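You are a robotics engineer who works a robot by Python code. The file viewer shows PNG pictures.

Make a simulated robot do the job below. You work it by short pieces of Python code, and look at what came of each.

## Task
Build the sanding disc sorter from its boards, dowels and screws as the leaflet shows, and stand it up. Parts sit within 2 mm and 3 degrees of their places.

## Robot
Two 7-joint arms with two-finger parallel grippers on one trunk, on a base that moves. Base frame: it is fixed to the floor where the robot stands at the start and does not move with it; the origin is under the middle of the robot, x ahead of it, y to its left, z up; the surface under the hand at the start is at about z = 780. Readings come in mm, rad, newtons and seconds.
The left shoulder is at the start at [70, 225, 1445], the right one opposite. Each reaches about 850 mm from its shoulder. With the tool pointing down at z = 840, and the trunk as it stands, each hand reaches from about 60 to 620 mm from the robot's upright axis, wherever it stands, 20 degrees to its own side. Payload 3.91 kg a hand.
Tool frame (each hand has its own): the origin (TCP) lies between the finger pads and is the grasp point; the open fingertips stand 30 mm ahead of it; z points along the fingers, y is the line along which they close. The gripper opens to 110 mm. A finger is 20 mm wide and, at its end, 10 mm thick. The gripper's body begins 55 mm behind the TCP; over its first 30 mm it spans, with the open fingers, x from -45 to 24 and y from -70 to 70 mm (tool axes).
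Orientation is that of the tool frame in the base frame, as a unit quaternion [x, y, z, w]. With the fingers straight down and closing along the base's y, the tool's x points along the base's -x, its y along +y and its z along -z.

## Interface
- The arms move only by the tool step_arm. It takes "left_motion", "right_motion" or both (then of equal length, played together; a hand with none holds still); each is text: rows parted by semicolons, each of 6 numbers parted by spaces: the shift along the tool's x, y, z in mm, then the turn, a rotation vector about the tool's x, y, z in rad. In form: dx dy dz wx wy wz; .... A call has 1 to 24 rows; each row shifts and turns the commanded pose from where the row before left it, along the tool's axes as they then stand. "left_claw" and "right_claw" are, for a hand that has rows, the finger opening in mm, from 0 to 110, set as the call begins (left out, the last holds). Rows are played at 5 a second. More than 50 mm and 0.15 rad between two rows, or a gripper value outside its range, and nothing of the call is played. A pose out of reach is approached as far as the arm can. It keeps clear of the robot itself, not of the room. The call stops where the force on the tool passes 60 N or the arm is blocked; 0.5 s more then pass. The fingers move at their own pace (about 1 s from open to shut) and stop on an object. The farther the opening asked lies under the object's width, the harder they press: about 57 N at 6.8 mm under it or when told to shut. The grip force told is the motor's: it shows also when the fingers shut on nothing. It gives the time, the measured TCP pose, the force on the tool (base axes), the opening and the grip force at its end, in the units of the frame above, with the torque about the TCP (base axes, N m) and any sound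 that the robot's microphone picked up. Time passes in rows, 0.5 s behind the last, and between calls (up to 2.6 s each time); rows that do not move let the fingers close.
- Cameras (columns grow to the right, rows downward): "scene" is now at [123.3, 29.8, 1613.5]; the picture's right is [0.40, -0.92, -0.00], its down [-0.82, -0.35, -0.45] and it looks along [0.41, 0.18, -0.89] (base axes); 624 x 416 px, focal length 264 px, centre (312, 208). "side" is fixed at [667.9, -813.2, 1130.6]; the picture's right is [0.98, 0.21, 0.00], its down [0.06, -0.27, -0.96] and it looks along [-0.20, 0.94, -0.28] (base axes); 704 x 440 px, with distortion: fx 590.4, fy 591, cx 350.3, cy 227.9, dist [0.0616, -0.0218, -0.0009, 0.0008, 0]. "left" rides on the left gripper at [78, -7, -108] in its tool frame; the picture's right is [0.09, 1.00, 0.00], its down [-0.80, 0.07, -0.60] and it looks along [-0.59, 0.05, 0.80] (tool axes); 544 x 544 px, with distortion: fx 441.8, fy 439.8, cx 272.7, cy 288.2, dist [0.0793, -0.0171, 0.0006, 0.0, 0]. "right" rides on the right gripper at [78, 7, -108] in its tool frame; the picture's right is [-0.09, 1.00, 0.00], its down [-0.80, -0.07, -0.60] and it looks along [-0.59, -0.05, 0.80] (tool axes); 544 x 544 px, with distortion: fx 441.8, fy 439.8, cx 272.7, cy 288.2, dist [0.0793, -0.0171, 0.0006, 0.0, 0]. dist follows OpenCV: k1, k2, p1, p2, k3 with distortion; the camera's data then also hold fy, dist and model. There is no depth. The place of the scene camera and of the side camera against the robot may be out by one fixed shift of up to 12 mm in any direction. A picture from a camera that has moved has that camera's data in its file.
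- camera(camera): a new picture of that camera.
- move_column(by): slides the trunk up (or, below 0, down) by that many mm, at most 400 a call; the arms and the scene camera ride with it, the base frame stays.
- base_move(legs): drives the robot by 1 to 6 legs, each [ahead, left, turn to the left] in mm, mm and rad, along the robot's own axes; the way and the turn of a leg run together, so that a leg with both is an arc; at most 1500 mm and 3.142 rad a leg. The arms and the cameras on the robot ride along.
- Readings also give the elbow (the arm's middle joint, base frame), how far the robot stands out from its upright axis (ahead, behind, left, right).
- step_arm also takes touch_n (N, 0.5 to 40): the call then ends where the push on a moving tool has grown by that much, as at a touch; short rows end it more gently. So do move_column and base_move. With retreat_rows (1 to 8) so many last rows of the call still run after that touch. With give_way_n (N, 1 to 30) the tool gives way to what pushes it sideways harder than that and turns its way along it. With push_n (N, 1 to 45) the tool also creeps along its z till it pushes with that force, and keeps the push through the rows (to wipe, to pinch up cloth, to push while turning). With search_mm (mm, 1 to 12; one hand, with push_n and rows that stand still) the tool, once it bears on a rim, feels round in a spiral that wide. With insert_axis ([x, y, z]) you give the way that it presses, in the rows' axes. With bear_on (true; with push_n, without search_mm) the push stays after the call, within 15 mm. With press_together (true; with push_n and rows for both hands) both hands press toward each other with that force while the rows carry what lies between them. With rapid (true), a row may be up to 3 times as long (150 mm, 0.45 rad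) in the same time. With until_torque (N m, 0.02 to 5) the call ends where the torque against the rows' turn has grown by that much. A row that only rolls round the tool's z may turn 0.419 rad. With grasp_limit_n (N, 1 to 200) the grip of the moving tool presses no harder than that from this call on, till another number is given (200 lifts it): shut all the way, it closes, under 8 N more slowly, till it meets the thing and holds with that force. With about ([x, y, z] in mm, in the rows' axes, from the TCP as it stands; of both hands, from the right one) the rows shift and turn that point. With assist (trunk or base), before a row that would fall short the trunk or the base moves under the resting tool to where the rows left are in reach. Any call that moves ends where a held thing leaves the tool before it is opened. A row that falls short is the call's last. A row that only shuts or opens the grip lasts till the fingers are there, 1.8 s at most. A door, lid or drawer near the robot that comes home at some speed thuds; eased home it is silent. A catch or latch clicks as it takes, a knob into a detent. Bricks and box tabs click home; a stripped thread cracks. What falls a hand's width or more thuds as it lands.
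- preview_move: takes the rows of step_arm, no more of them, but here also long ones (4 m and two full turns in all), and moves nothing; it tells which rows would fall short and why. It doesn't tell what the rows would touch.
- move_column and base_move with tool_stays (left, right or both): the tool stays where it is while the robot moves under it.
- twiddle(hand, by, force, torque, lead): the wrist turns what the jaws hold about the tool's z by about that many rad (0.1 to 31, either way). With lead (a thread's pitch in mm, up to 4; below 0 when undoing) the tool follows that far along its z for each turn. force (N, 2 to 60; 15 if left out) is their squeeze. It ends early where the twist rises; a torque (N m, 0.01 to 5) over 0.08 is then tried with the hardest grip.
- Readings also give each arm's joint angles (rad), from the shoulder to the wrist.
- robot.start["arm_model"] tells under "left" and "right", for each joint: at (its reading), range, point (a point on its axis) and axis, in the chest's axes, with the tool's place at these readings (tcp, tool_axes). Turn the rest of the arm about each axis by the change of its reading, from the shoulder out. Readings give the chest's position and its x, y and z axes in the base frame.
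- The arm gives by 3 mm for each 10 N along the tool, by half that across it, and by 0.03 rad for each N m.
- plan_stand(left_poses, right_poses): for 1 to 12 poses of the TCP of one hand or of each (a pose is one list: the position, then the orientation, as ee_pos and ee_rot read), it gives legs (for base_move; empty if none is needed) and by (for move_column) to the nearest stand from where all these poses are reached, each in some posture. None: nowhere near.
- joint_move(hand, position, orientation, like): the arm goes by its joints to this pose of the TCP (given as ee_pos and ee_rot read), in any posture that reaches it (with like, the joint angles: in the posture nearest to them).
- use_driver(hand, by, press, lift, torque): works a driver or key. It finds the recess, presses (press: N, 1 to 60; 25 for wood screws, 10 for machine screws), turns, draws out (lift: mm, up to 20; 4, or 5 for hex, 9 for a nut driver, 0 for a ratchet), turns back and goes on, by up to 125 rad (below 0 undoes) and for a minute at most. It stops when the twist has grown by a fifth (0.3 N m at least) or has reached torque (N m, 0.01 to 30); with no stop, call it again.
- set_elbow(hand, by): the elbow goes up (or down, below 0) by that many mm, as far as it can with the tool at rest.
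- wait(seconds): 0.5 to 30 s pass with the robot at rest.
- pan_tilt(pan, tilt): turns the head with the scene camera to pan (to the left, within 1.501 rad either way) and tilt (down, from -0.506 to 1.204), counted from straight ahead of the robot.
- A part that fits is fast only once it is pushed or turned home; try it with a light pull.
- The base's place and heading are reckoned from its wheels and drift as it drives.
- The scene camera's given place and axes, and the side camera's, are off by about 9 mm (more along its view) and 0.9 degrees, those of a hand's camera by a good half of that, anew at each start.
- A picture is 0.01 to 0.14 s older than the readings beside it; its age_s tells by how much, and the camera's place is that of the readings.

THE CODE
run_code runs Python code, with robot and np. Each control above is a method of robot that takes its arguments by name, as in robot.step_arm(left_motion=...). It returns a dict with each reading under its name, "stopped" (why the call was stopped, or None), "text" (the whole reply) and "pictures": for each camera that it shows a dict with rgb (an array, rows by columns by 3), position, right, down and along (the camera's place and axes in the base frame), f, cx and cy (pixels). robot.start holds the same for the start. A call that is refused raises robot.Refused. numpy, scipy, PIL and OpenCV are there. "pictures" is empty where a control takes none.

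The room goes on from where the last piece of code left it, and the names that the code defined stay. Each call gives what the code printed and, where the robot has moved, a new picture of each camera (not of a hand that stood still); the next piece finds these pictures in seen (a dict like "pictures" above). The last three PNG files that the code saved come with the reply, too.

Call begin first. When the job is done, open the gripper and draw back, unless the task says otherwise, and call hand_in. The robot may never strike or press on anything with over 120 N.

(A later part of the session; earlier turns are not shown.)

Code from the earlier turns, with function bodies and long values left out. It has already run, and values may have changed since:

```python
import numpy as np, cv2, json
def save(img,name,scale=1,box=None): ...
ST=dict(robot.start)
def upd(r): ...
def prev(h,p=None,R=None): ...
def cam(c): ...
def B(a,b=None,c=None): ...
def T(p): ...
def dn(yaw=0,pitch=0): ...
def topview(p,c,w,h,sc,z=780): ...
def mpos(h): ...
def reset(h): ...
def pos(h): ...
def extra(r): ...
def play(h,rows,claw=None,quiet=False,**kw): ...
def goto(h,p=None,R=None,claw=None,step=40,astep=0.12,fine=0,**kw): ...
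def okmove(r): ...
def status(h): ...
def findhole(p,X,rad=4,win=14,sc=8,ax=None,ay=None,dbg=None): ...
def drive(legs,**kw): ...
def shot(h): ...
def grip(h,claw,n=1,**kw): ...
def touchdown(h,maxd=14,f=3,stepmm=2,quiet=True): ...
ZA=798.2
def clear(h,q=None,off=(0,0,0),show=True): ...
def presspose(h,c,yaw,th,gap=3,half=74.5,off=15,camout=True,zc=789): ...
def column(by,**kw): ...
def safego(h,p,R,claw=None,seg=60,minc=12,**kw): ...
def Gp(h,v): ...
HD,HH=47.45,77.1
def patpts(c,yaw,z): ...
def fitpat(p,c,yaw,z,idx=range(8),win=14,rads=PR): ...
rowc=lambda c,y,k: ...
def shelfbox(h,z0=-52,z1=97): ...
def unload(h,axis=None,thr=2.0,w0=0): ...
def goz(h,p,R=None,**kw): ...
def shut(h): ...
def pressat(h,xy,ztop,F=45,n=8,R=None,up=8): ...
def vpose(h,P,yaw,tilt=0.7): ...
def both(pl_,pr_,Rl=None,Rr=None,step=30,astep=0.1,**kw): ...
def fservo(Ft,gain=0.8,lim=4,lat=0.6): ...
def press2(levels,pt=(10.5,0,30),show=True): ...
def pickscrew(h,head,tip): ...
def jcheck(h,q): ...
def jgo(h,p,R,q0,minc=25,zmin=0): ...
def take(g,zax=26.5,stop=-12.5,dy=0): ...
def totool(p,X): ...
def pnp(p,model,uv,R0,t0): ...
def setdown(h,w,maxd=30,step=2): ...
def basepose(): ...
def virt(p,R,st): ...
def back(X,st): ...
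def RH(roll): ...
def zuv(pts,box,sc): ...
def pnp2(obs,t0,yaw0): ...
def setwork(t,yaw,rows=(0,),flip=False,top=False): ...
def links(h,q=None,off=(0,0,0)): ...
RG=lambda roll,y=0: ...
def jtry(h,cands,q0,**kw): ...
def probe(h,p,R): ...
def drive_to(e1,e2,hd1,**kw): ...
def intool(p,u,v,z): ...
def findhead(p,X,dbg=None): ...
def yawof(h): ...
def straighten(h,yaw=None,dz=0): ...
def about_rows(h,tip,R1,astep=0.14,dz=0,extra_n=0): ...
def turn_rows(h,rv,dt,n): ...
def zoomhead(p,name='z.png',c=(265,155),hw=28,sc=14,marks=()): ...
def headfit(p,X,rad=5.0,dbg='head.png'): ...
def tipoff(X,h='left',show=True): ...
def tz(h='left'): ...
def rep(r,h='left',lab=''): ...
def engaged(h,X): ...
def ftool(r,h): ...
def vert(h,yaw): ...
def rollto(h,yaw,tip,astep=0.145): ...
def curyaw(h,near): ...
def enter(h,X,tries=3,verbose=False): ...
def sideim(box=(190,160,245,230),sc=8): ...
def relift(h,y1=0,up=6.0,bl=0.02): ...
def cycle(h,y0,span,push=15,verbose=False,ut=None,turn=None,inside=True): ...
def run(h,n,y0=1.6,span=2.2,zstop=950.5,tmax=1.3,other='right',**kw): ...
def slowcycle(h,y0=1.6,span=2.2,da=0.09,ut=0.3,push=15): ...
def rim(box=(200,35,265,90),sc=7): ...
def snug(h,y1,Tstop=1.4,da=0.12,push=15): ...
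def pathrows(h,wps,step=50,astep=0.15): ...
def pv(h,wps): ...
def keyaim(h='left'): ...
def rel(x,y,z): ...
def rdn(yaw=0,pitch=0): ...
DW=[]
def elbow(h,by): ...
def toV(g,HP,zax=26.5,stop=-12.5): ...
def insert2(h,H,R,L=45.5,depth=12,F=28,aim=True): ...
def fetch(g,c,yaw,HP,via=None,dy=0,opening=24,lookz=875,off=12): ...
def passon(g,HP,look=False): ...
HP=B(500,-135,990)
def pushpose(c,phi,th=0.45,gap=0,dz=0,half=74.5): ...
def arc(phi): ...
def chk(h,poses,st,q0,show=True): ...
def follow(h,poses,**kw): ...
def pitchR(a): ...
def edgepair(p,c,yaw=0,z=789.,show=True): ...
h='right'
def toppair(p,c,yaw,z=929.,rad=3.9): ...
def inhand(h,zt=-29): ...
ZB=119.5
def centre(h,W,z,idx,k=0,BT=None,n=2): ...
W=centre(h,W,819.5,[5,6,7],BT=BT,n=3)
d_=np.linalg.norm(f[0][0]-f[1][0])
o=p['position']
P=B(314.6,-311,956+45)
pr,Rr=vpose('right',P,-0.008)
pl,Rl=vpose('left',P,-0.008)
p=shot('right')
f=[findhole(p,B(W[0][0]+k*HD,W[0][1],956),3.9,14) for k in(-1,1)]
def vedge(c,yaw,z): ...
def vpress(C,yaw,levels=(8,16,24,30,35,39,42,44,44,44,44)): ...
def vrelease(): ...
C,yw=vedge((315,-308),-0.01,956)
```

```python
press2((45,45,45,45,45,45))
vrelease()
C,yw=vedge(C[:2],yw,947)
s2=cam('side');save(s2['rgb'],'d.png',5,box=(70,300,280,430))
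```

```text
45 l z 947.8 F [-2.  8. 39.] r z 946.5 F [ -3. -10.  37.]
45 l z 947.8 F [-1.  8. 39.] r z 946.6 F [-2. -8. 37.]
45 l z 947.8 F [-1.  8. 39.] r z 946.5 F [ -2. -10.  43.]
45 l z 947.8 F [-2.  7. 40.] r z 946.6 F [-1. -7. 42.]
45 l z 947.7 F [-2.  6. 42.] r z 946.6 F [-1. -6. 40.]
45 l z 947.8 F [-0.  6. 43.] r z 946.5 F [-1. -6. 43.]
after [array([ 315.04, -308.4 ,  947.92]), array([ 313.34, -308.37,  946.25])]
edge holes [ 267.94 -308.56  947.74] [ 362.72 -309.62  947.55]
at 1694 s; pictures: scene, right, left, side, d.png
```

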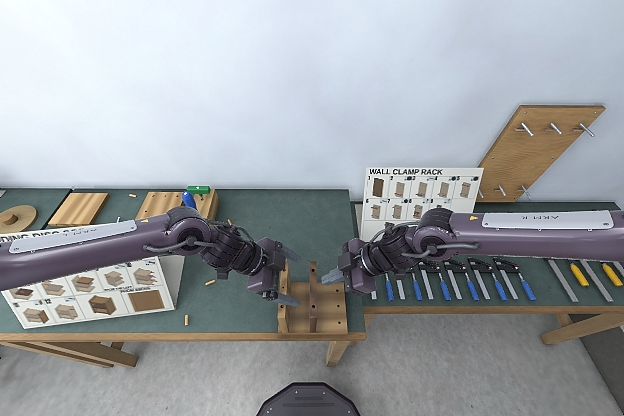

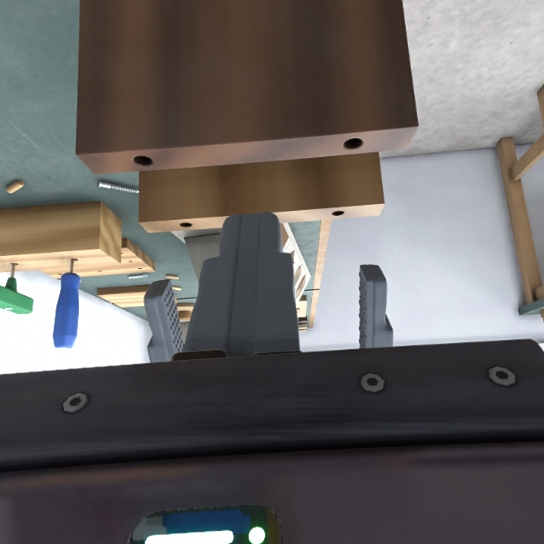

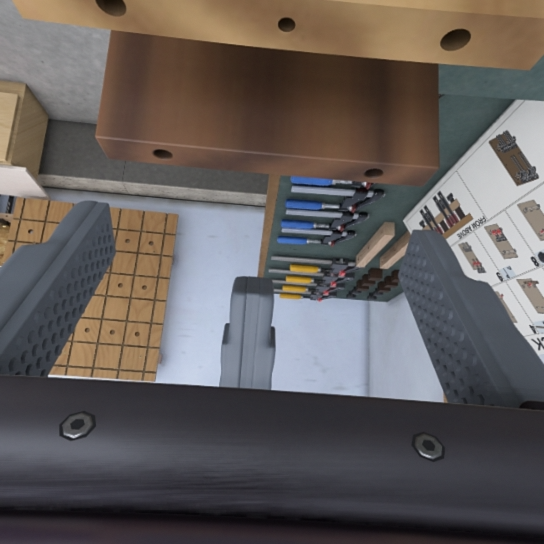

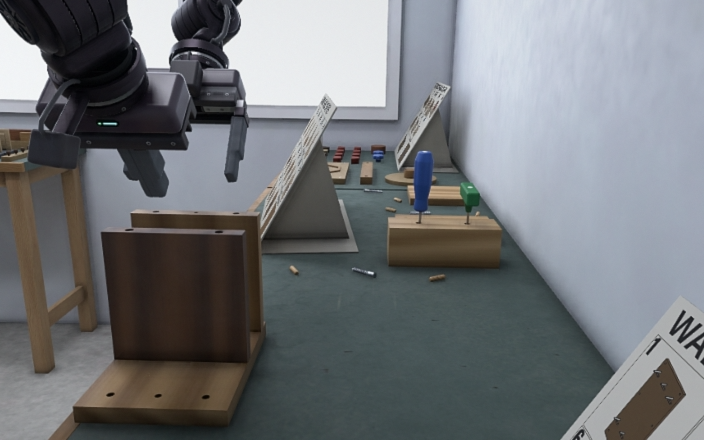

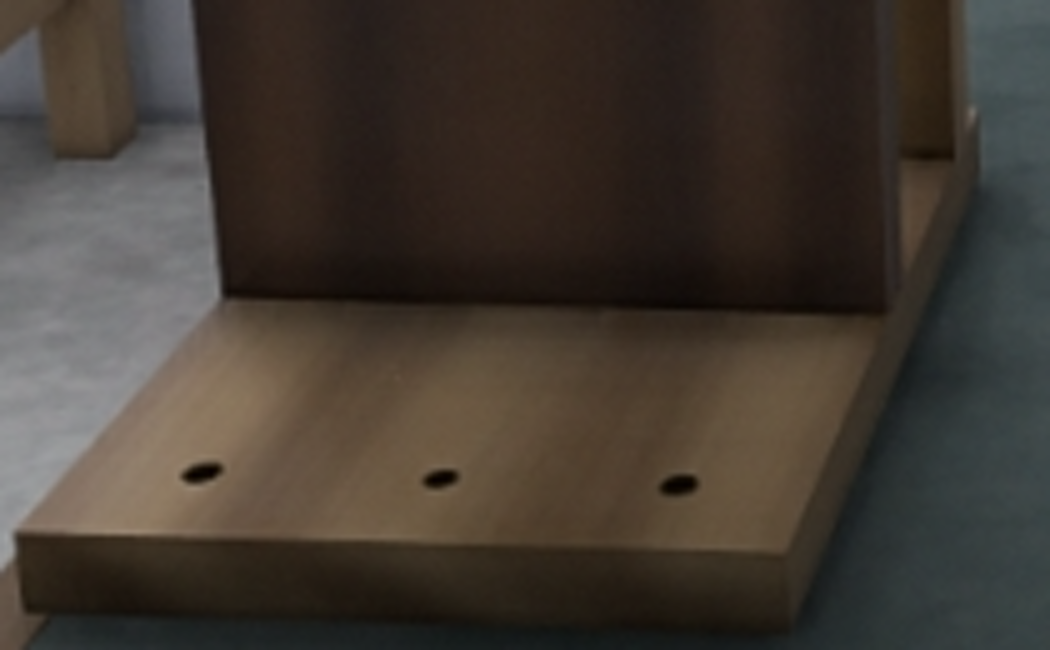

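```python
r=both(pos('left')+B(0,10,40),pos('right')+B(0,-10,40),step=20)
status('left');status('right')
r=drive_to(50,-125,0);clear('left');clear('right')
h='right'
assert safego(h,B(330,-390,1030),dn(np.pi/2),claw=60)
assert safego(h,B(314,-385,950),dn(np.pi/2));clear(h)
p=shot(h);W=fitpat(p,(315,-309),-0.008,ZA,idx=[5,6,7]);X=patpts(W[0],W[1],ZA)
c_=rowc(W[0],W[1],1);setwork(np.array([c_[0],c_[1],780]),W[1],rows=(0,1))
assert safego(h,B(380,-385,1030),dn(np.pi/2),claw=24)
h='left'
assert safego(h,B(470,-80,1020),dn(-2.2))
assert safego(h,B(430,-50,980),dn(-3.4))
fetch('left',DW[0]['c'],-4.26,HP,via=B(400,0,930));status('left')
```

```text
left T [ 313.06 -241.95 1060.3 ] q [1.107, 0.92, -1.607, 1.915, -0.717, 0.051, 0.834] elb [ 156.  155. 1351.] F [ 1.  -0.3  0. ] M [-0.   -0.01 -0.01] gap 99.7 0.0
right T [ 312.57 -364.16 1060.53] q [1.473, 0.894, -2.079, 1.944, -0.456, 0.138, 0.955] elb [ 178. -744. 1411.] F [0.  0.  0.9] M [0.02 0.02 0.01] gap 0.0 43.9
base [  44.03 -127.67] hd -0.006 []
left clear [(60, 'cam', 'leaf'), (118, 'neck', 'leaf'), (124, 'wrist', 'leaf')]
right clear [(108, 'finger', 'work'), (114, 'finger', 'work'), (138, 'cam', 'work')]
right clear [(55, 'finger', 'work'), (56, 'finger', 'work'), (61, 'body', 'work')]
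pattern n=3 [ 313.89 -313.44] yaw -0.0072 res 0.08 scale 1.0016
{'c': array([395.7 ,  18.37]), 'ang': np.float64(-4.260358102854617), 'L': np.float64(31.397284334517146), 'W': np.float64(8.374264905956101)}
left clear [(29, 'body', 'leaf'), (50, 'neck', 'leaf'), (62, 'finger', 'table')]
touch True [400.26   7.46 812.  ] [ 0.41 -0.58 -0.1 ]
gap 5.9 57.0 [ 0.82 -0.54  1.1 ]
gap 5.9
left T [400.52   6.7  877.47] q [1.159, 0.497, -2.128, 1.58, -0.815, -0.368, -1.637] elb [ 364.  222. 1327.] F [ 0.7  1.2 -0.1] M [ 0.01 -0.01 -0.03] gap 5.9 57.0
at 1727 s; pictures: scene, right, left, side, rod.png
```

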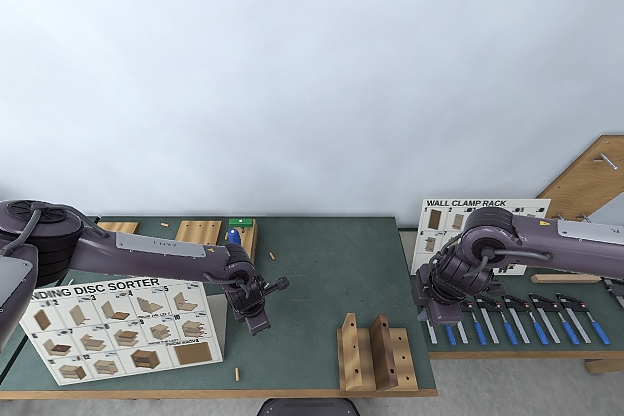

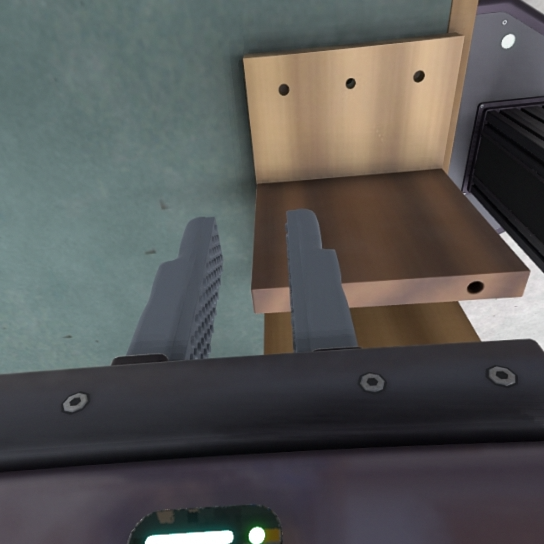

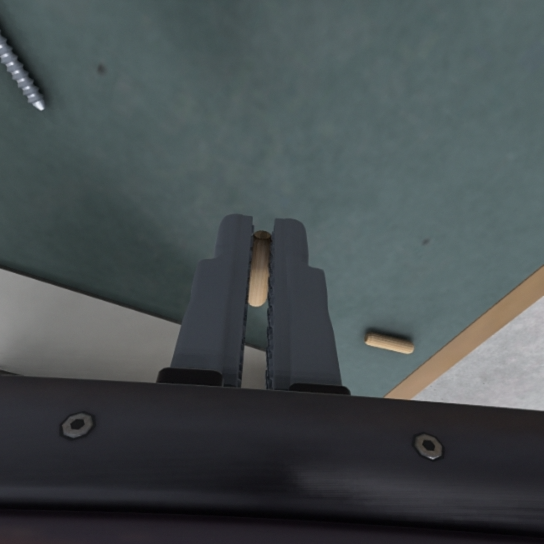

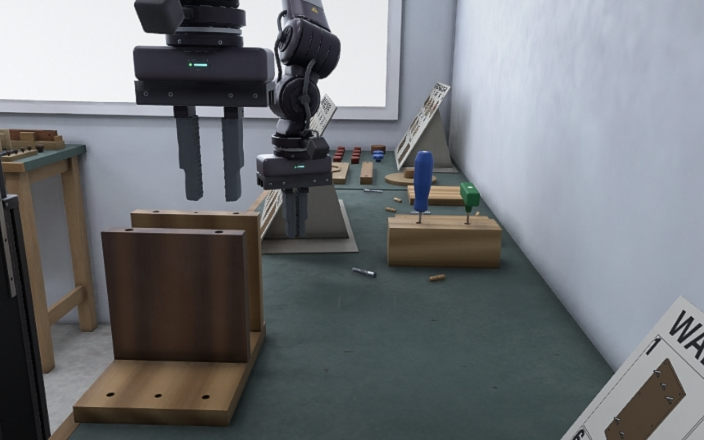

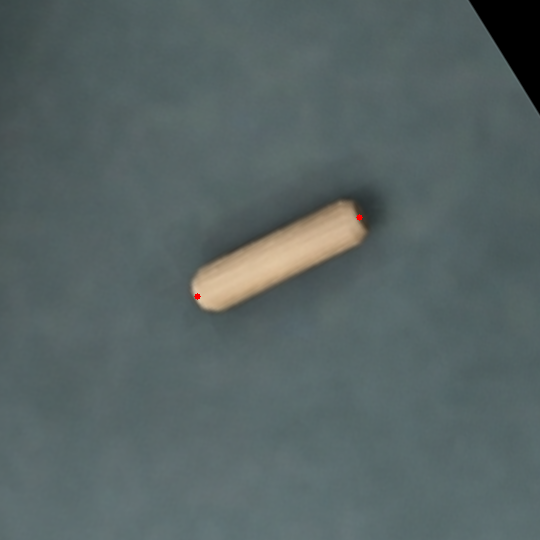

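```python
h='left'
assert safego(h,B(440,-40,950),dn(-3.6))
assert safego(h,B(490,-90,990),dn(-2.4))
passon('left',HP);clear('left')
assert safego('right',B(440,-385,1020),dn(np.pi/2))
assert safego('right',X[5]+[0,0,160],dn(np.pi/2));clear('right');status('right')
print(insert2('right',X[5],dn(np.pi/2)));clear('right')
assert safego('right',B(380,-395,1020),dn(np.pi/2),claw=24)
```

```text
recv gap 6.0 57.2 [-1.1   0.69  0.9 ] [ 0.92  0.05 -1.  ]
recv gap 6.0
left clear [(44, 'cam', 'leaf'), (86, 'wrist', 'leaf'), (88, 'neck', 'leaf')]
right clear [(57, 'finger', 'work'), (57, 'finger', 'work'), (70, 'body', 'work')]
right T [ 360.96 -390.93  958.7 ] q [1.353, 1.054, -2.169, 1.995, -0.86, -0.401, 0.815] elb [ 270. -603. 1395.] F [ 0.4 -0.3 -0.4] M [0.   0.   0.01] gap 6.0 57.1
hole [ 362.44 -390.41  798.2 ] r 3.81 shift [2.13 0.41]
touch depth -1.6
14 N depth -1.7 [-1.1  -1.74 14.  ]
  >> right ['the right tool went since the first touch: [-1.1, 2.4, -7.8]', 'stopped in row 5 (right hand): it sank and bears again, or is held from two sides; the commanded pose is now the measured one']
search depth 5.7
28 N depth 9.6 [-2.58 -2.1  28.  ]
proud: at touch 18.5, under load 17.0, unloaded 17.4 [-3.44 -5.41 37.5 ]
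True
right clear [(20, 'body', 'work'), (23, 'neck', 'work'), (41, 'finger', 'work')]
at 1786 s; pictures: scene, right, left, side, ho.png
```

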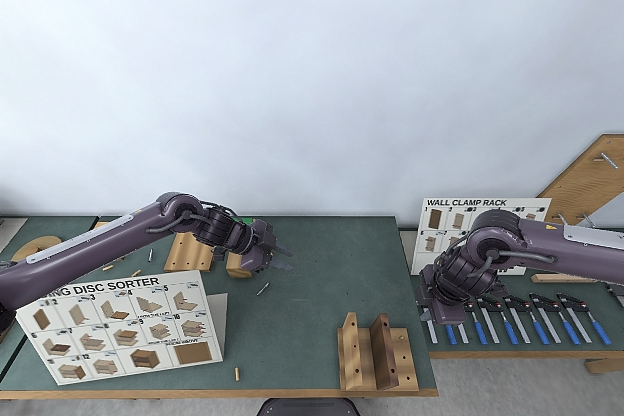

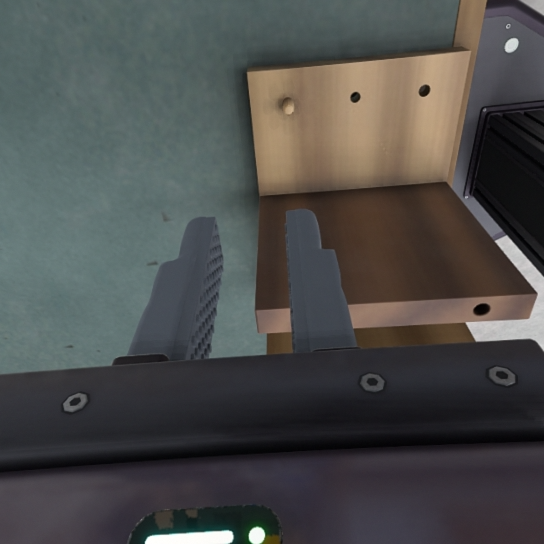

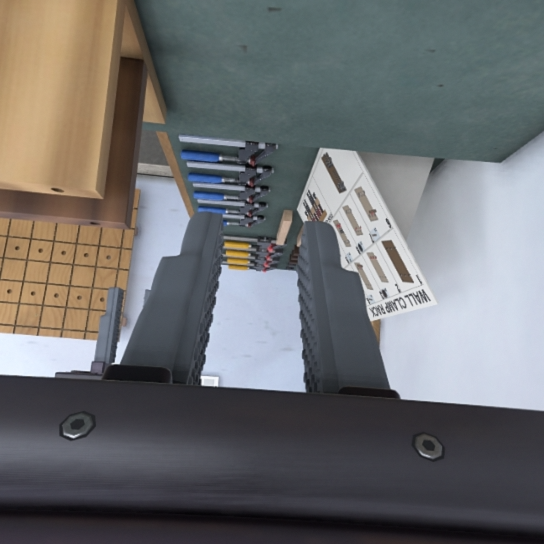

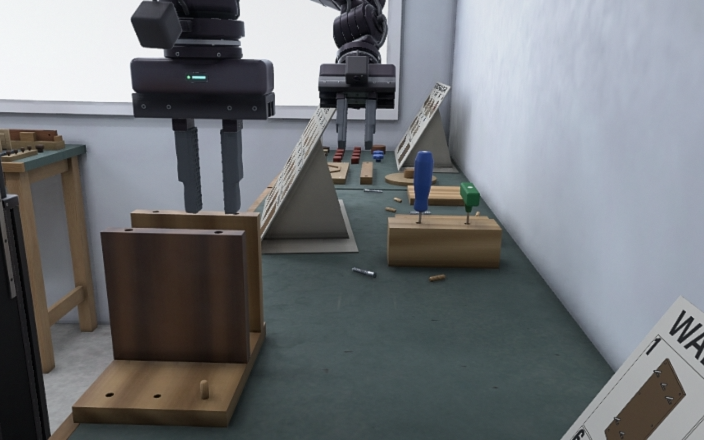

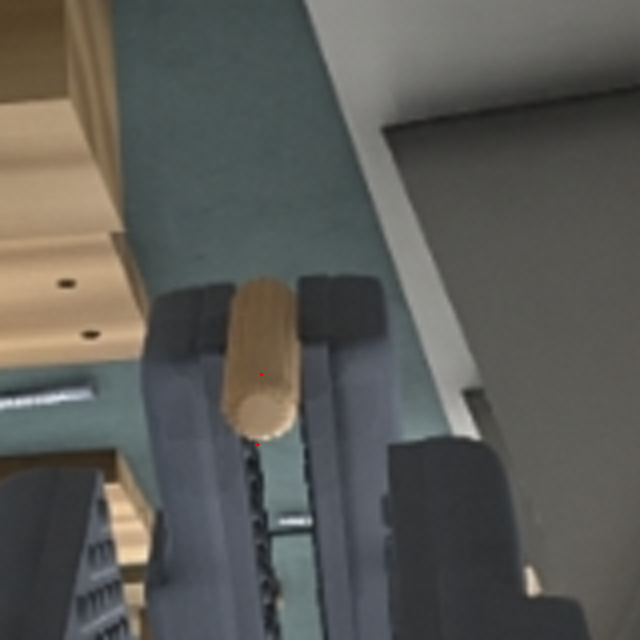

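```python
h='left'
r=goto('left',pos('left')+B(20,-40,0),None,step=20)
assert safego(h,B(590,-60,960),dn(-0.3));status(h)
print(prev(h,B(625,-8,900),dn(0.571)))
fetch('left',DW[3]['c'],0.571,HP,via=B(622,-12,930),dy=-4,opening=30);status(h)
assert safego(h,B(590,-60,930),dn(0.2))
passon('left',HP);clear('left')
```

```text
left T [589.74 -59.96 960.  ] q [0.977, 0.166, -1.189, 0.836, -1.319, -0.595, 1.756] elb [ 369.  125. 1284.] F [-0.8 -0.4 -0.1] M [-0.03 -0.01  0.  ] gap 26.1 0.2
every row is in reach
{'c': array([633.29,  -2.52]), 'ang': np.float64(0.5766667697780772), 'L': np.float64(31.483501453324106), 'W': np.float64(8.34429402062803)}
left clear [(-5, 'body', 'blue'), (20, 'finger', 'block'), (29, 'body', 'green')]
  >> left ['left hand out of reach, approached as far as the arm can: row 2 (row 2: the arm is stretched; short by 9.0 mm and 0.0 rad)']
touch False [622.48 -11.4  835.3 ] [0.3  1.17 0.1 ]
gap 0.4 43.7 [ 0.59 -0.1   0.3 ]
gap 0.4
Traceback (most recent call last):
  File "code169", line 5, in <module>
    fetch('left',DW[3]['c'],0.571,HP,via=B(622,-12,930),dy=-4,opening=30);status(h)
    ~~~~~^^^^^^^^^^^^^^^^^^^^^^^^^^^^^^^^^^^^^^^^^^^^^^^^^^^^^^^^^^^^^^^^
  File "code138", line 6, in fetch
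    assert 4<ST[g+'_finger_gap']<8
           ^^^^^^^^^^^^^^^^^^^^^^^
AssertionError
at 1805 s; pictures: scene, left, side, rod.png
```

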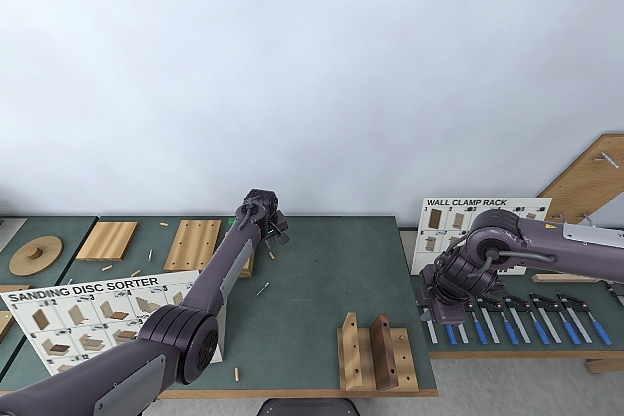

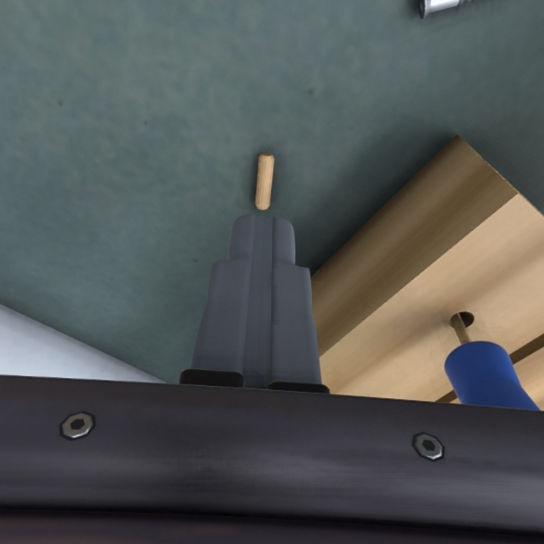

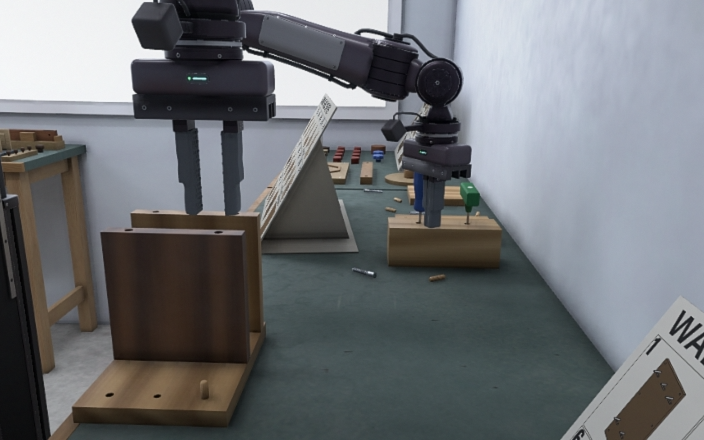

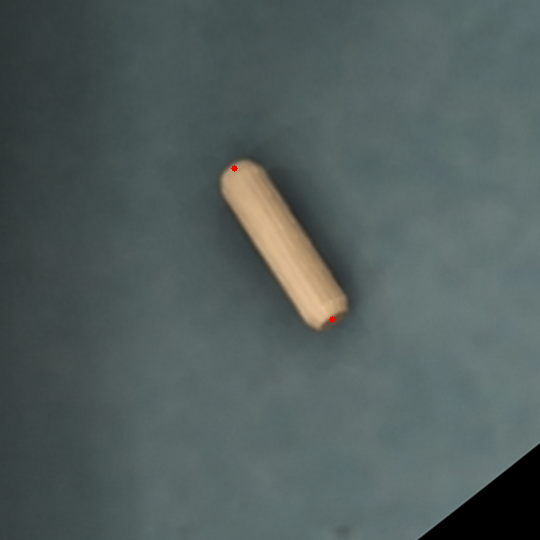

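```python
r=column(-60,tool_stays='both');status('left');status('right');clear('left')
def pickrod(h,c,yaw,off=12,zaxis=784,opening=24,ztab=780):
    R=dn(yaw,0);t=B(c[0],c[1],0)+off*R[:,0]
    r=goto(h,t+[0,0,ztab+65],R,claw=opening,fine=1)
    if not okmove(r): return False
    r=goto(h,t+[0,0,ztab+34],R,step=10,fine=1)
    if not okmove(r): return False
    r=touchdown(h,8,3.0,1.5);print('touch',r['stopped'] is not None,T(mpos(h)),T(r[h+'_contact_force']))
    if mpos(h)[2]>ztab+31.3:
        r=touchdown(h,4,3.5,1.0);print('again',r['stopped'] is not None,T(mpos(h)))
    r=play(h,[[0,0,-0.5,0,0,0]])
    r=grip(h,0,3);print('gap',r[h+'_finger_gap'],r[h+'_finger_force'],T(r[h+'_contact_force']))
    r=play(h,[[0,0,-10,0,0,0],[0,0,-25,0,0,0],[0,0,-30,0,0,0]]);print('gap',r[h+'_finger_gap'])
    return True
h='left'
cc=np.array([633.3,-2.5])+T(dn(0.577)[:,1])[:2]*-4
assert pickrod(h,cc,0.577,opening=30);assert 4<ST['left_finger_gap']<8
assert safego(h,B(590,-60,930),dn(0.2),minc=5)
r=column(60,tool_stays='right')
passon('left',HP,look=True);clear('left')
```

```text
left T [620.49 -11.78 904.2 ] q [0.45, -0.093, -0.187, 1.08, 0.028, -1.536, 0.766] elb [ 264.   67. 1124.] F [-0.  -0.2  0. ] M [-0.04 -0.01  0.  ] gap 0.4 43.1
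right T [ 380.1  -394.29 1021.4 ] q [1.545, 1.204, -1.944, 2.211, -1.25, -0.244, 0.963] elb [ 234. -627. 1378.] F [-0.2  0.5  0. ] M [ 0.01 -0.    0.02] gap 24.0 0.0
left clear [(15, 'body', 'blue'), (53, 'neck', 'blue'), (69, 'body', 'green')]
touch True [624.95 -12.42 809.4 ] [-0.12 -0.08  1.2 ]
gap 5.8 56.7 [-0.08  0.12 -0.4 ]
gap 5.8
left clear [(69, 'fore', 'leaf'), (72, 'wrist', 'leaf'), (85, 'cam', 'leaf')]
at 1833 s; pictures: scene, right, left, side, ho.png
```

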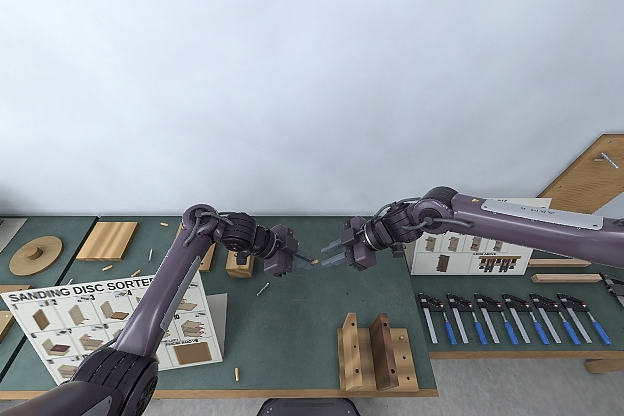

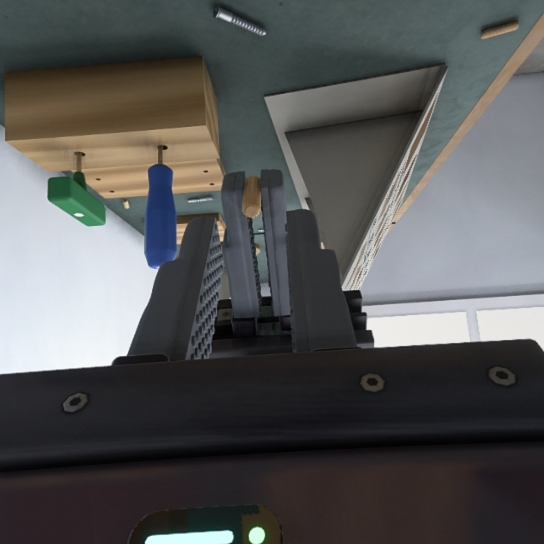

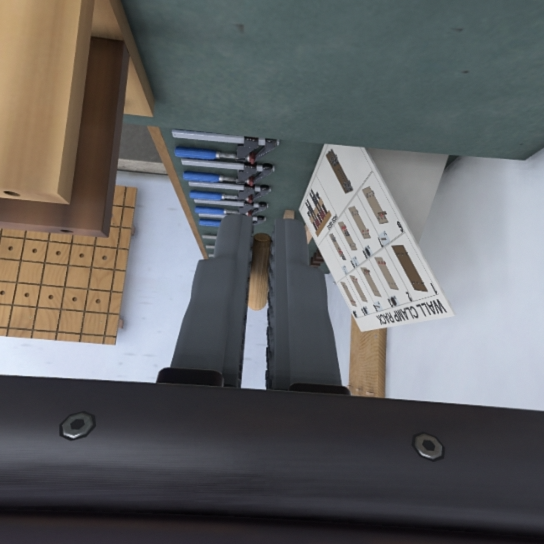

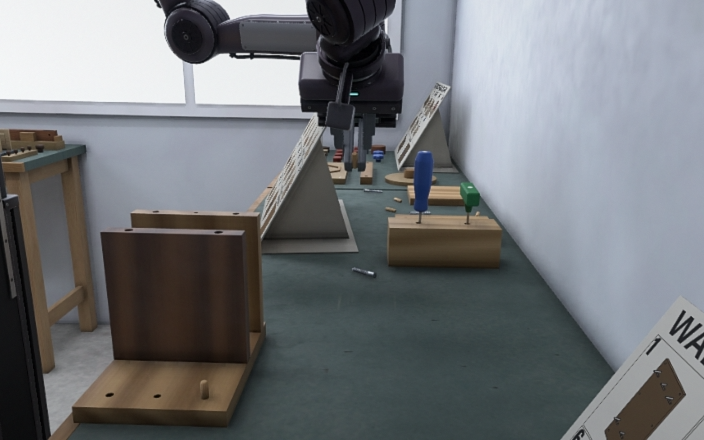

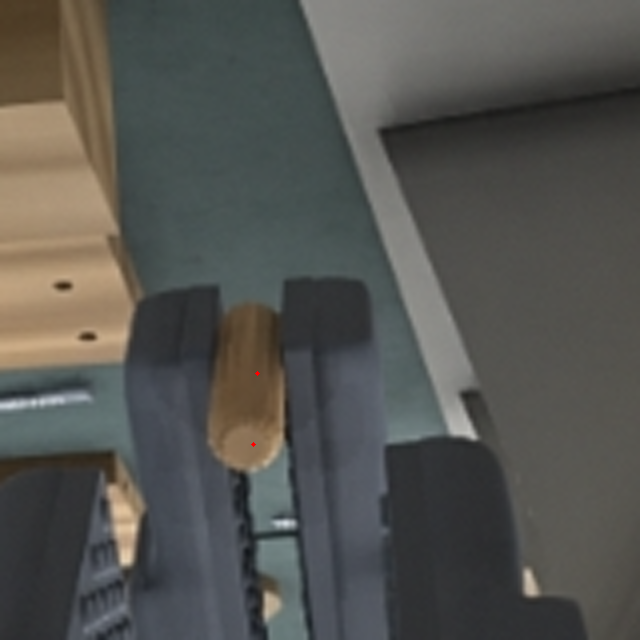

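```python
assert take('left',dy=-1.0);clear('left')
assert safego('right',B(420,-385,1020),dn(np.pi/2))
assert safego('right',X[7]+[0,0,160],dn(np.pi/2));clear('right');status('right')
print(insert2('right',X[7],dn(np.pi/2)));clear('right')
assert safego('right',B(330,-395,1030),dn(np.pi/2),claw=60)
r=robot.pan_tilt(pan=0.7,tilt=0.8);upd(r)
```

```text
recv gap 6.2 56.9 [ 0.44 -0.38  0.7 ] [-0.92 -0.66 -0.1 ]
recv gap 6.2
left clear [(43, 'cam', 'leaf'), (83, 'wrist', 'leaf'), (85, 'neck', 'leaf')]
right clear [(57, 'finger', 'work'), (57, 'finger', 'work'), (68, 'body', 'work')]
right T [ 265.64 -389.79  958.2 ] q [1.141, 1.23, -2.138, 2.194, -0.759, -0.634, 0.723] elb [ 212. -630. 1389.] F [ 0.3 -0.6  0. ] M [-0.03  0.    0.03] gap 6.2 57.0
hole [ 265.19 -391.32  798.2 ] r 3.80 shift [-0.41 -1.72]
touch depth 3.8
14 N depth 7.3 [-0.56 -2.14 10.4 ]
28 N depth 16.5 [-0.03 -0.2  21.4 ]
  >> right ['stops so far: 1, the hardest at 85 N']
  >> right ['stops so far: 1, the hardest at 85 N']
  >> right ['stops so far: 1, the hardest at 85 N']
  >> right ['stops so far: 1, the hardest at 85 N']
  >> right ['stops so far: 1, the hardest at 85 N']
  >> right ['stops so far: 1, the hardest at 85 N']
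proud: at touch 18.0, under load 18.3, unloaded 18.2 [-1.97 -4.54 36.3 ]
  >> right ['stops so far: 1, the hardest at 85 N']
  >> right ['stops so far: 1, the hardest at 85 N']
True
right clear [(24, 'body', 'work'), (26, 'neck', 'work'), (41, 'finger', 'work')]
  >> right ['stops so far: 1, the hardest at 85 N']
  >> right ['stops so far: 1, the hardest at 85 N']
  >> right ['stops so far: 1, the hardest at 85 N']
at 1875 s; hardest force stop 85 N; pictures: scene, right, left, side
```

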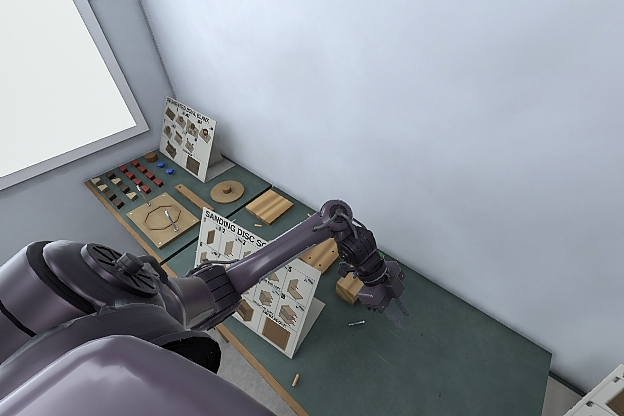

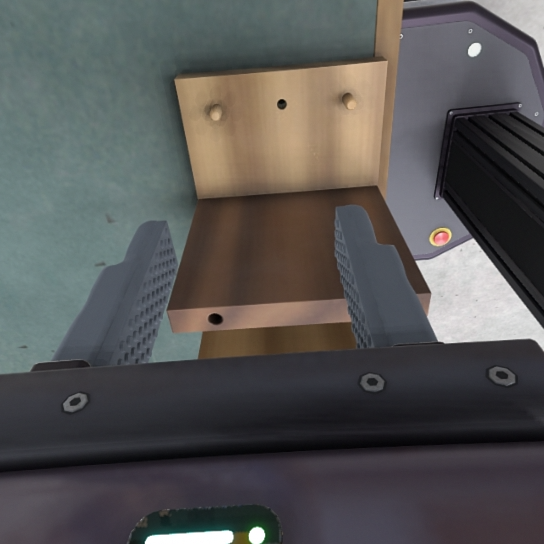

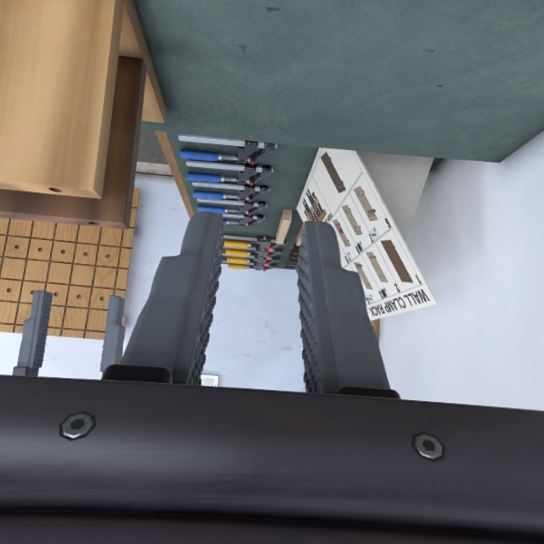

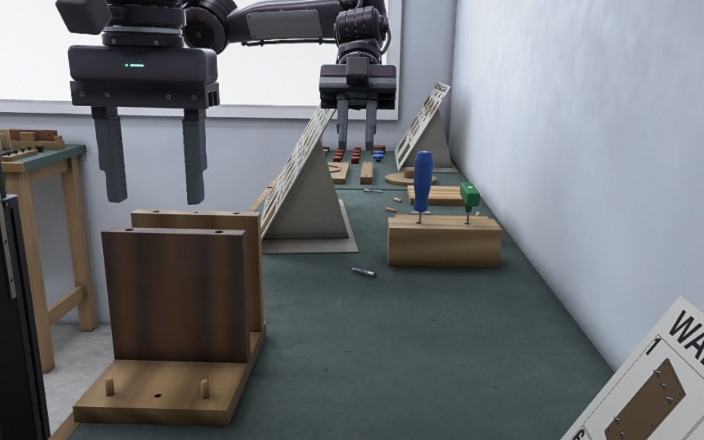

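```python
_extra0=extra
LASTSTOP=['stops so far: 1, the hardest at 85 N']
def extra(r):
    return [l for l in _extra0(r) if l!=LASTSTOP[0]]
p=shot('right');W=fitpat(p,W[0],W[1],ZA,idx=[6]) or W
save(topview(p,(314,-385),170,110,5,ZA),'top.png')
h='left';elbow(h,150)
assert safego(h,B(480,-70,1120),dn(-1.4,0.8))
assert safego(h,rel(390,200,1200),dn(-1.3,0.8));status(h)
h='right'
assert safego(h,B(400,-370,1110),dn(1.4,0.6))
assert safego(h,rel(390,-200,1200),dn(1.3,0.8));status(h)
r=drive_to(-40,-125,0);r=drive_to(-40,480,0);clear('left');clear('right')
upd(robot.pan_tilt(pan=0.0,tilt=0.9));s=cam('scene');save(topview(s,(520,480),900,640,1.2,780),'top2.png')
```

```text
holes 1
[]
left T [ 499.59  -67.58 1028.9 ] q [1.028, 0.833, -1.56, 1.644, -0.675, 0.216, 0.698] elb [ 303.  308. 1334.] F [-0.2  0.  -0.1] M [ 0.   -0.04 -0.02] gap 25.7 0.0
left T [ 435.31   69.92 1200.  ] q [1.068, 1.592, -1.285, 2.255, -0.731, 0.346, 1.005] elb [ 134.  399. 1442.] F [ 0.7 -0.6  0.2] M [-0.02 -0.04  0.01] gap 25.7 0.1
right T [ 432.61 -330.16 1200.05] q [1.37, 1.581, -1.573, 2.244, -0.763, 0.354, 0.995] elb [ 129. -654. 1438.] F [ 0.4 -0.5  1.5] M [-0.01 -0.03 -0.03] gap 59.7 0.0
base [ -36.53 -123.17] hd -0.005 []
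base [-45.34 459.49] hd 0.0 []
left clear [(161, 'finger', 'leaf'), (169, 'finger', 'leaf'), (233, 'body', 'leaf')]
right clear [(139, 'finger', 'leaf'), (178, 'finger', 'leaf'), (189, 'body', 'leaf')]
at 1894 s; pictures: scene, right, left, side, top.png, top2.png
```

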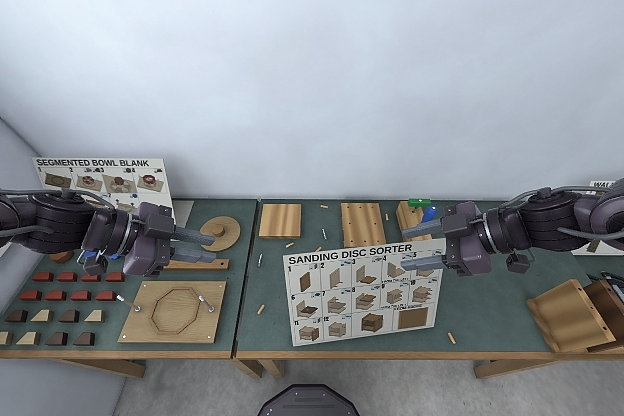

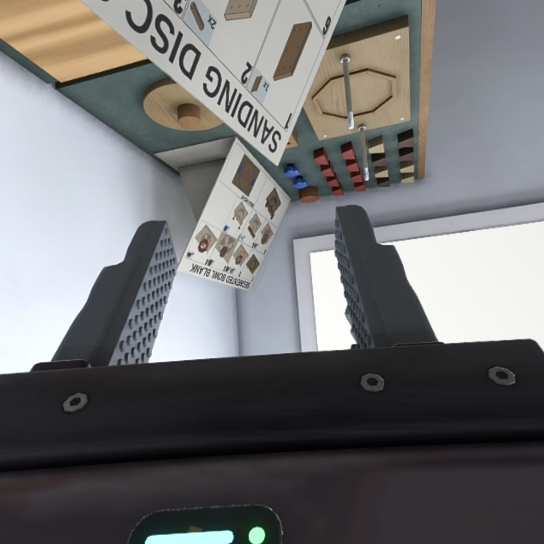

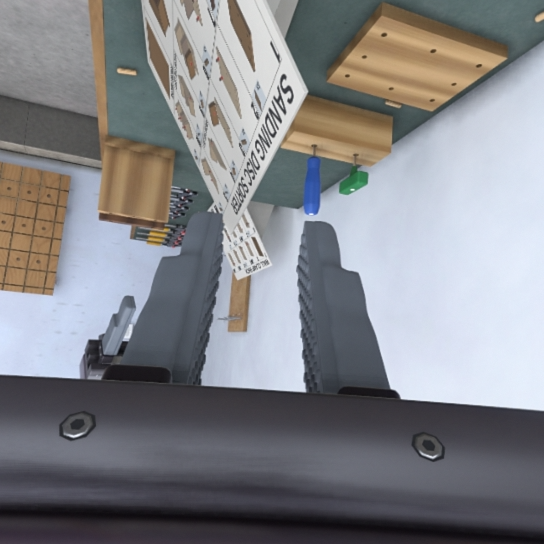

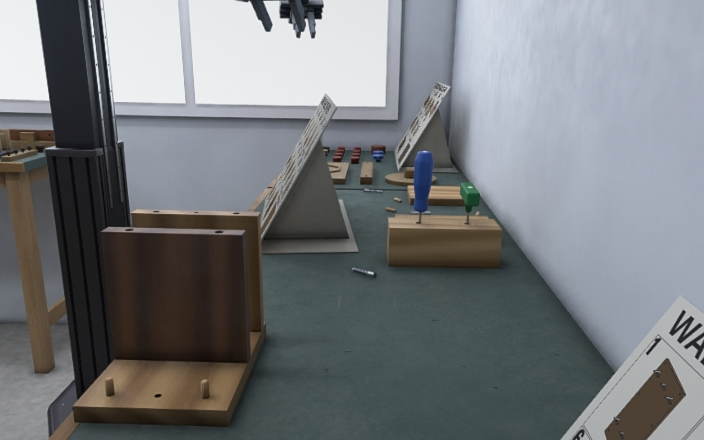

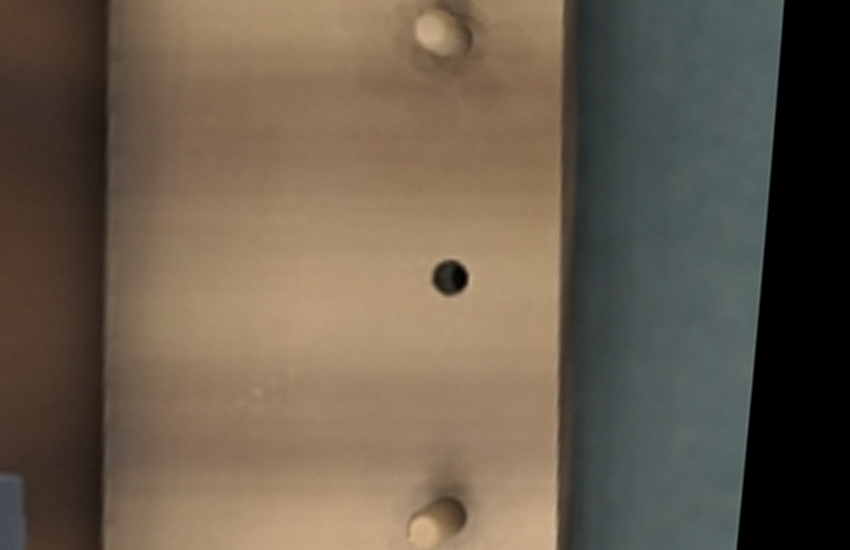

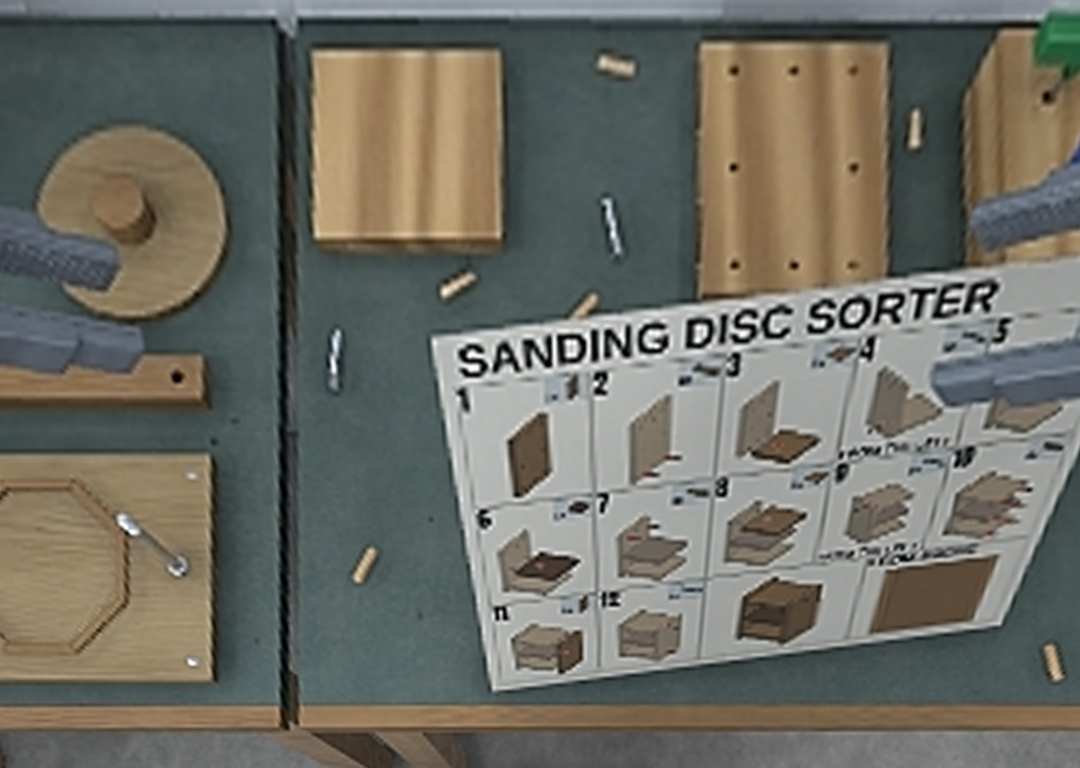

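```python
L2=(np.array([708.,593.]),0.0)
QP=[0.9,0.3,-1.5,0.9,-0.9,-0.3,0.7]
for st,th in[((110,350,0.39,-200),0.25),((120,340,0.3,-150),0.3),((120,340,0.45,-150),0.35),((60,400,0.35,-200),0.45),((-20,590,0,-220),0.6)]:
    print(st,th,'leg',np.hypot(262-st[0],601-st[1]).round())
    for h in('left','right'):
        chk(h,[presspose(h,L2[0],0,th,zc=z) for z in(789,900)],st,QP)
```

```text
(110, 350, 0.39, -200) 0.25 leg 293.0
   [717. 681. 814.] [ 1.17 -0.1  -0.79  0.15 -0.87 -0.67 -0.69] 0 0.0 (35, 'body', 'wall')
   [717. 681. 925.] [ 1.23  0.03 -0.73  0.49 -1.25 -0.83 -0.34] 0 0.0 (34, 'body', 'wall')
   [717. 505. 814.] [ 1.19  0.17 -1.46  0.82 -1.19 -0.51  0.93] 0 0.0 (34, 'body', 'wall')
   [717. 505. 925.] [ 1.35  0.23 -1.37  1.   -1.47 -0.49  1.1 ] 0 0.0 (34, 'body', 'wall')
(120, 340, 0.3, -150) 0.3 leg 297.0
   [715. 681. 813.] [ 1.21  0.16 -1.75  0.54 -0.84 -0.02  0.11] 0 0.0 (40, 'body', 'wall')
   [715. 681. 924.] [ 1.4   0.35 -1.67  0.91 -1.05 -0.1   0.24] 0 0.0 (40, 'body', 'wall')
   [715. 505. 813.] [ 1.11 -0.07 -1.5   0.55 -0.99 -0.54  0.76] 0 0.0 (40, 'body', 'wall')
   [715. 505. 924.] [ 1.26  0.05 -1.39  0.86 -1.31 -0.6   0.99] 0 0.0 (40, 'body', 'wall')
(120, 340, 0.45, -150) 0.35 leg 297.0
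   [714. 681. 813.] [ 1.06 -0.13 -0.73  0.15 -0.63 -0.6  -0.91] 0 0.0 (46, 'body', 'wall')
   [714. 681. 924.] [ 1.02  0.04 -0.65  0.68 -1.01 -0.89 -0.56] 0 0.0 (45, 'body', 'wall')
   [714. 505. 813.] [ 1.08  0.24 -1.48  0.92 -1.02 -0.64  0.94] 0 0.0 (45, 'body', 'wall')
   [714. 505. 924.] [ 1.22  0.32 -1.38  1.14 -1.35 -0.66  1.16] 0 0.0 (45, 'body', 'wall')
(60, 400, 0.35, -200) 0.45 leg 285.0
   [712. 681. 812.] [ 1.26 -0.09 -1.83  0.36 -0.76  0.02  0.18] 0 0.0 (56, 'body', 'wall')
   [712. 681. 923.] [ 1.48  0.1  -1.73  0.76 -0.96 -0.08  0.31] 0 0.0 (56, 'body', 'wall')
   [712. 505. 812.] [ 1.17  0.29 -1.5   0.97 -0.99 -0.64  0.83] 0 0.0 (38, 'upper', 'leaf')
   [712. 505. 923.] [ 1.32  0.35 -1.4   1.14 -1.31 -0.64  1.01] 0 0.0 (46, 'finger', 'wall')
(-20, 590, 0, -220) 0.6 leg 282.0
   [709. 681. 810.] [ 1.24  0.12 -1.66  0.66 -0.69 -0.38  0.4 ] 0 0.0 (64, 'finger', 'wall')
   [709. 681. 921.] [ 1.42  0.24 -1.57  0.91 -0.94 -0.44  0.52] 0 0.0 (64, 'finger', 'wall')
   [709. 505. 810.] [ 1.24  0.13 -1.66  0.68 -0.69 -0.38  0.41] 0 0.0 (-10, 'fore', 'leaf')
   [709. 505. 921.] [ 1.41  0.25 -1.56  0.92 -0.94 -0.45  0.53] 0 0.0 (50, 'finger', 'wall')
at 1894 s; pictures: none, as the robot has not moved
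```

```python
for st,th in[((135,325,0.25,-190),0.2),((130,330,0.3,-180),0.22),((135,325,0.3,-210),0.15)]:
    print(st,th,'leg',np.hypot(262-st[0],601-st[1]).round())
    for h in('left','right'):
        chk(h,[presspose(h,L2[0],0,th,zc=z,off=5) for z in(790,)],st,[1.2,0.16,-1.75,0.6,-0.85,-0.1,0.3])
upd(robot.pan_tilt(pan=0.3,tilt=1.2));s=cam('scene');save(topview(s,(250,520),700,700,1.2,0),'top2.png')
```

```text
(135, 325, 0.25, -190) 0.2 leg 304.0
   [708. 681. 815.] [ 1.31  0.37 -1.75  0.82 -1.01 -0.04  0.21] 0 0.0 (39, 'body', 'wall')
   [708. 505. 815.] [ 1.23 -0.22 -1.6   0.46 -1.16 -0.34  0.87] 0 0.0 (39, 'body', 'wall')
(130, 330, 0.3, -180) 0.22 leg 301.0
   [707. 681. 815.] [ 1.29  0.24 -1.77  0.68 -0.97 -0.01  0.17] 0 0.0 (41, 'body', 'wall')
   [707. 505. 815.] [ 1.21 -0.08 -1.6   0.61 -1.14 -0.38  0.93] 0 0.0 (41, 'body', 'wall')
(135, 325, 0.3, -210) 0.15 leg 304.0
   [709. 681. 815.] [ 1.35  0.21 -1.77  0.63 -1.1   0.04  0.16] 0 0.0 (34, 'body', 'wall')
   [709. 505. 815.] [ 1.28 -0.11 -1.59  0.57 -1.24 -0.29  0.95] 0 0.0 (34, 'body', 'wall')
at 1895 s; pictures: scene, side, top2.png
```

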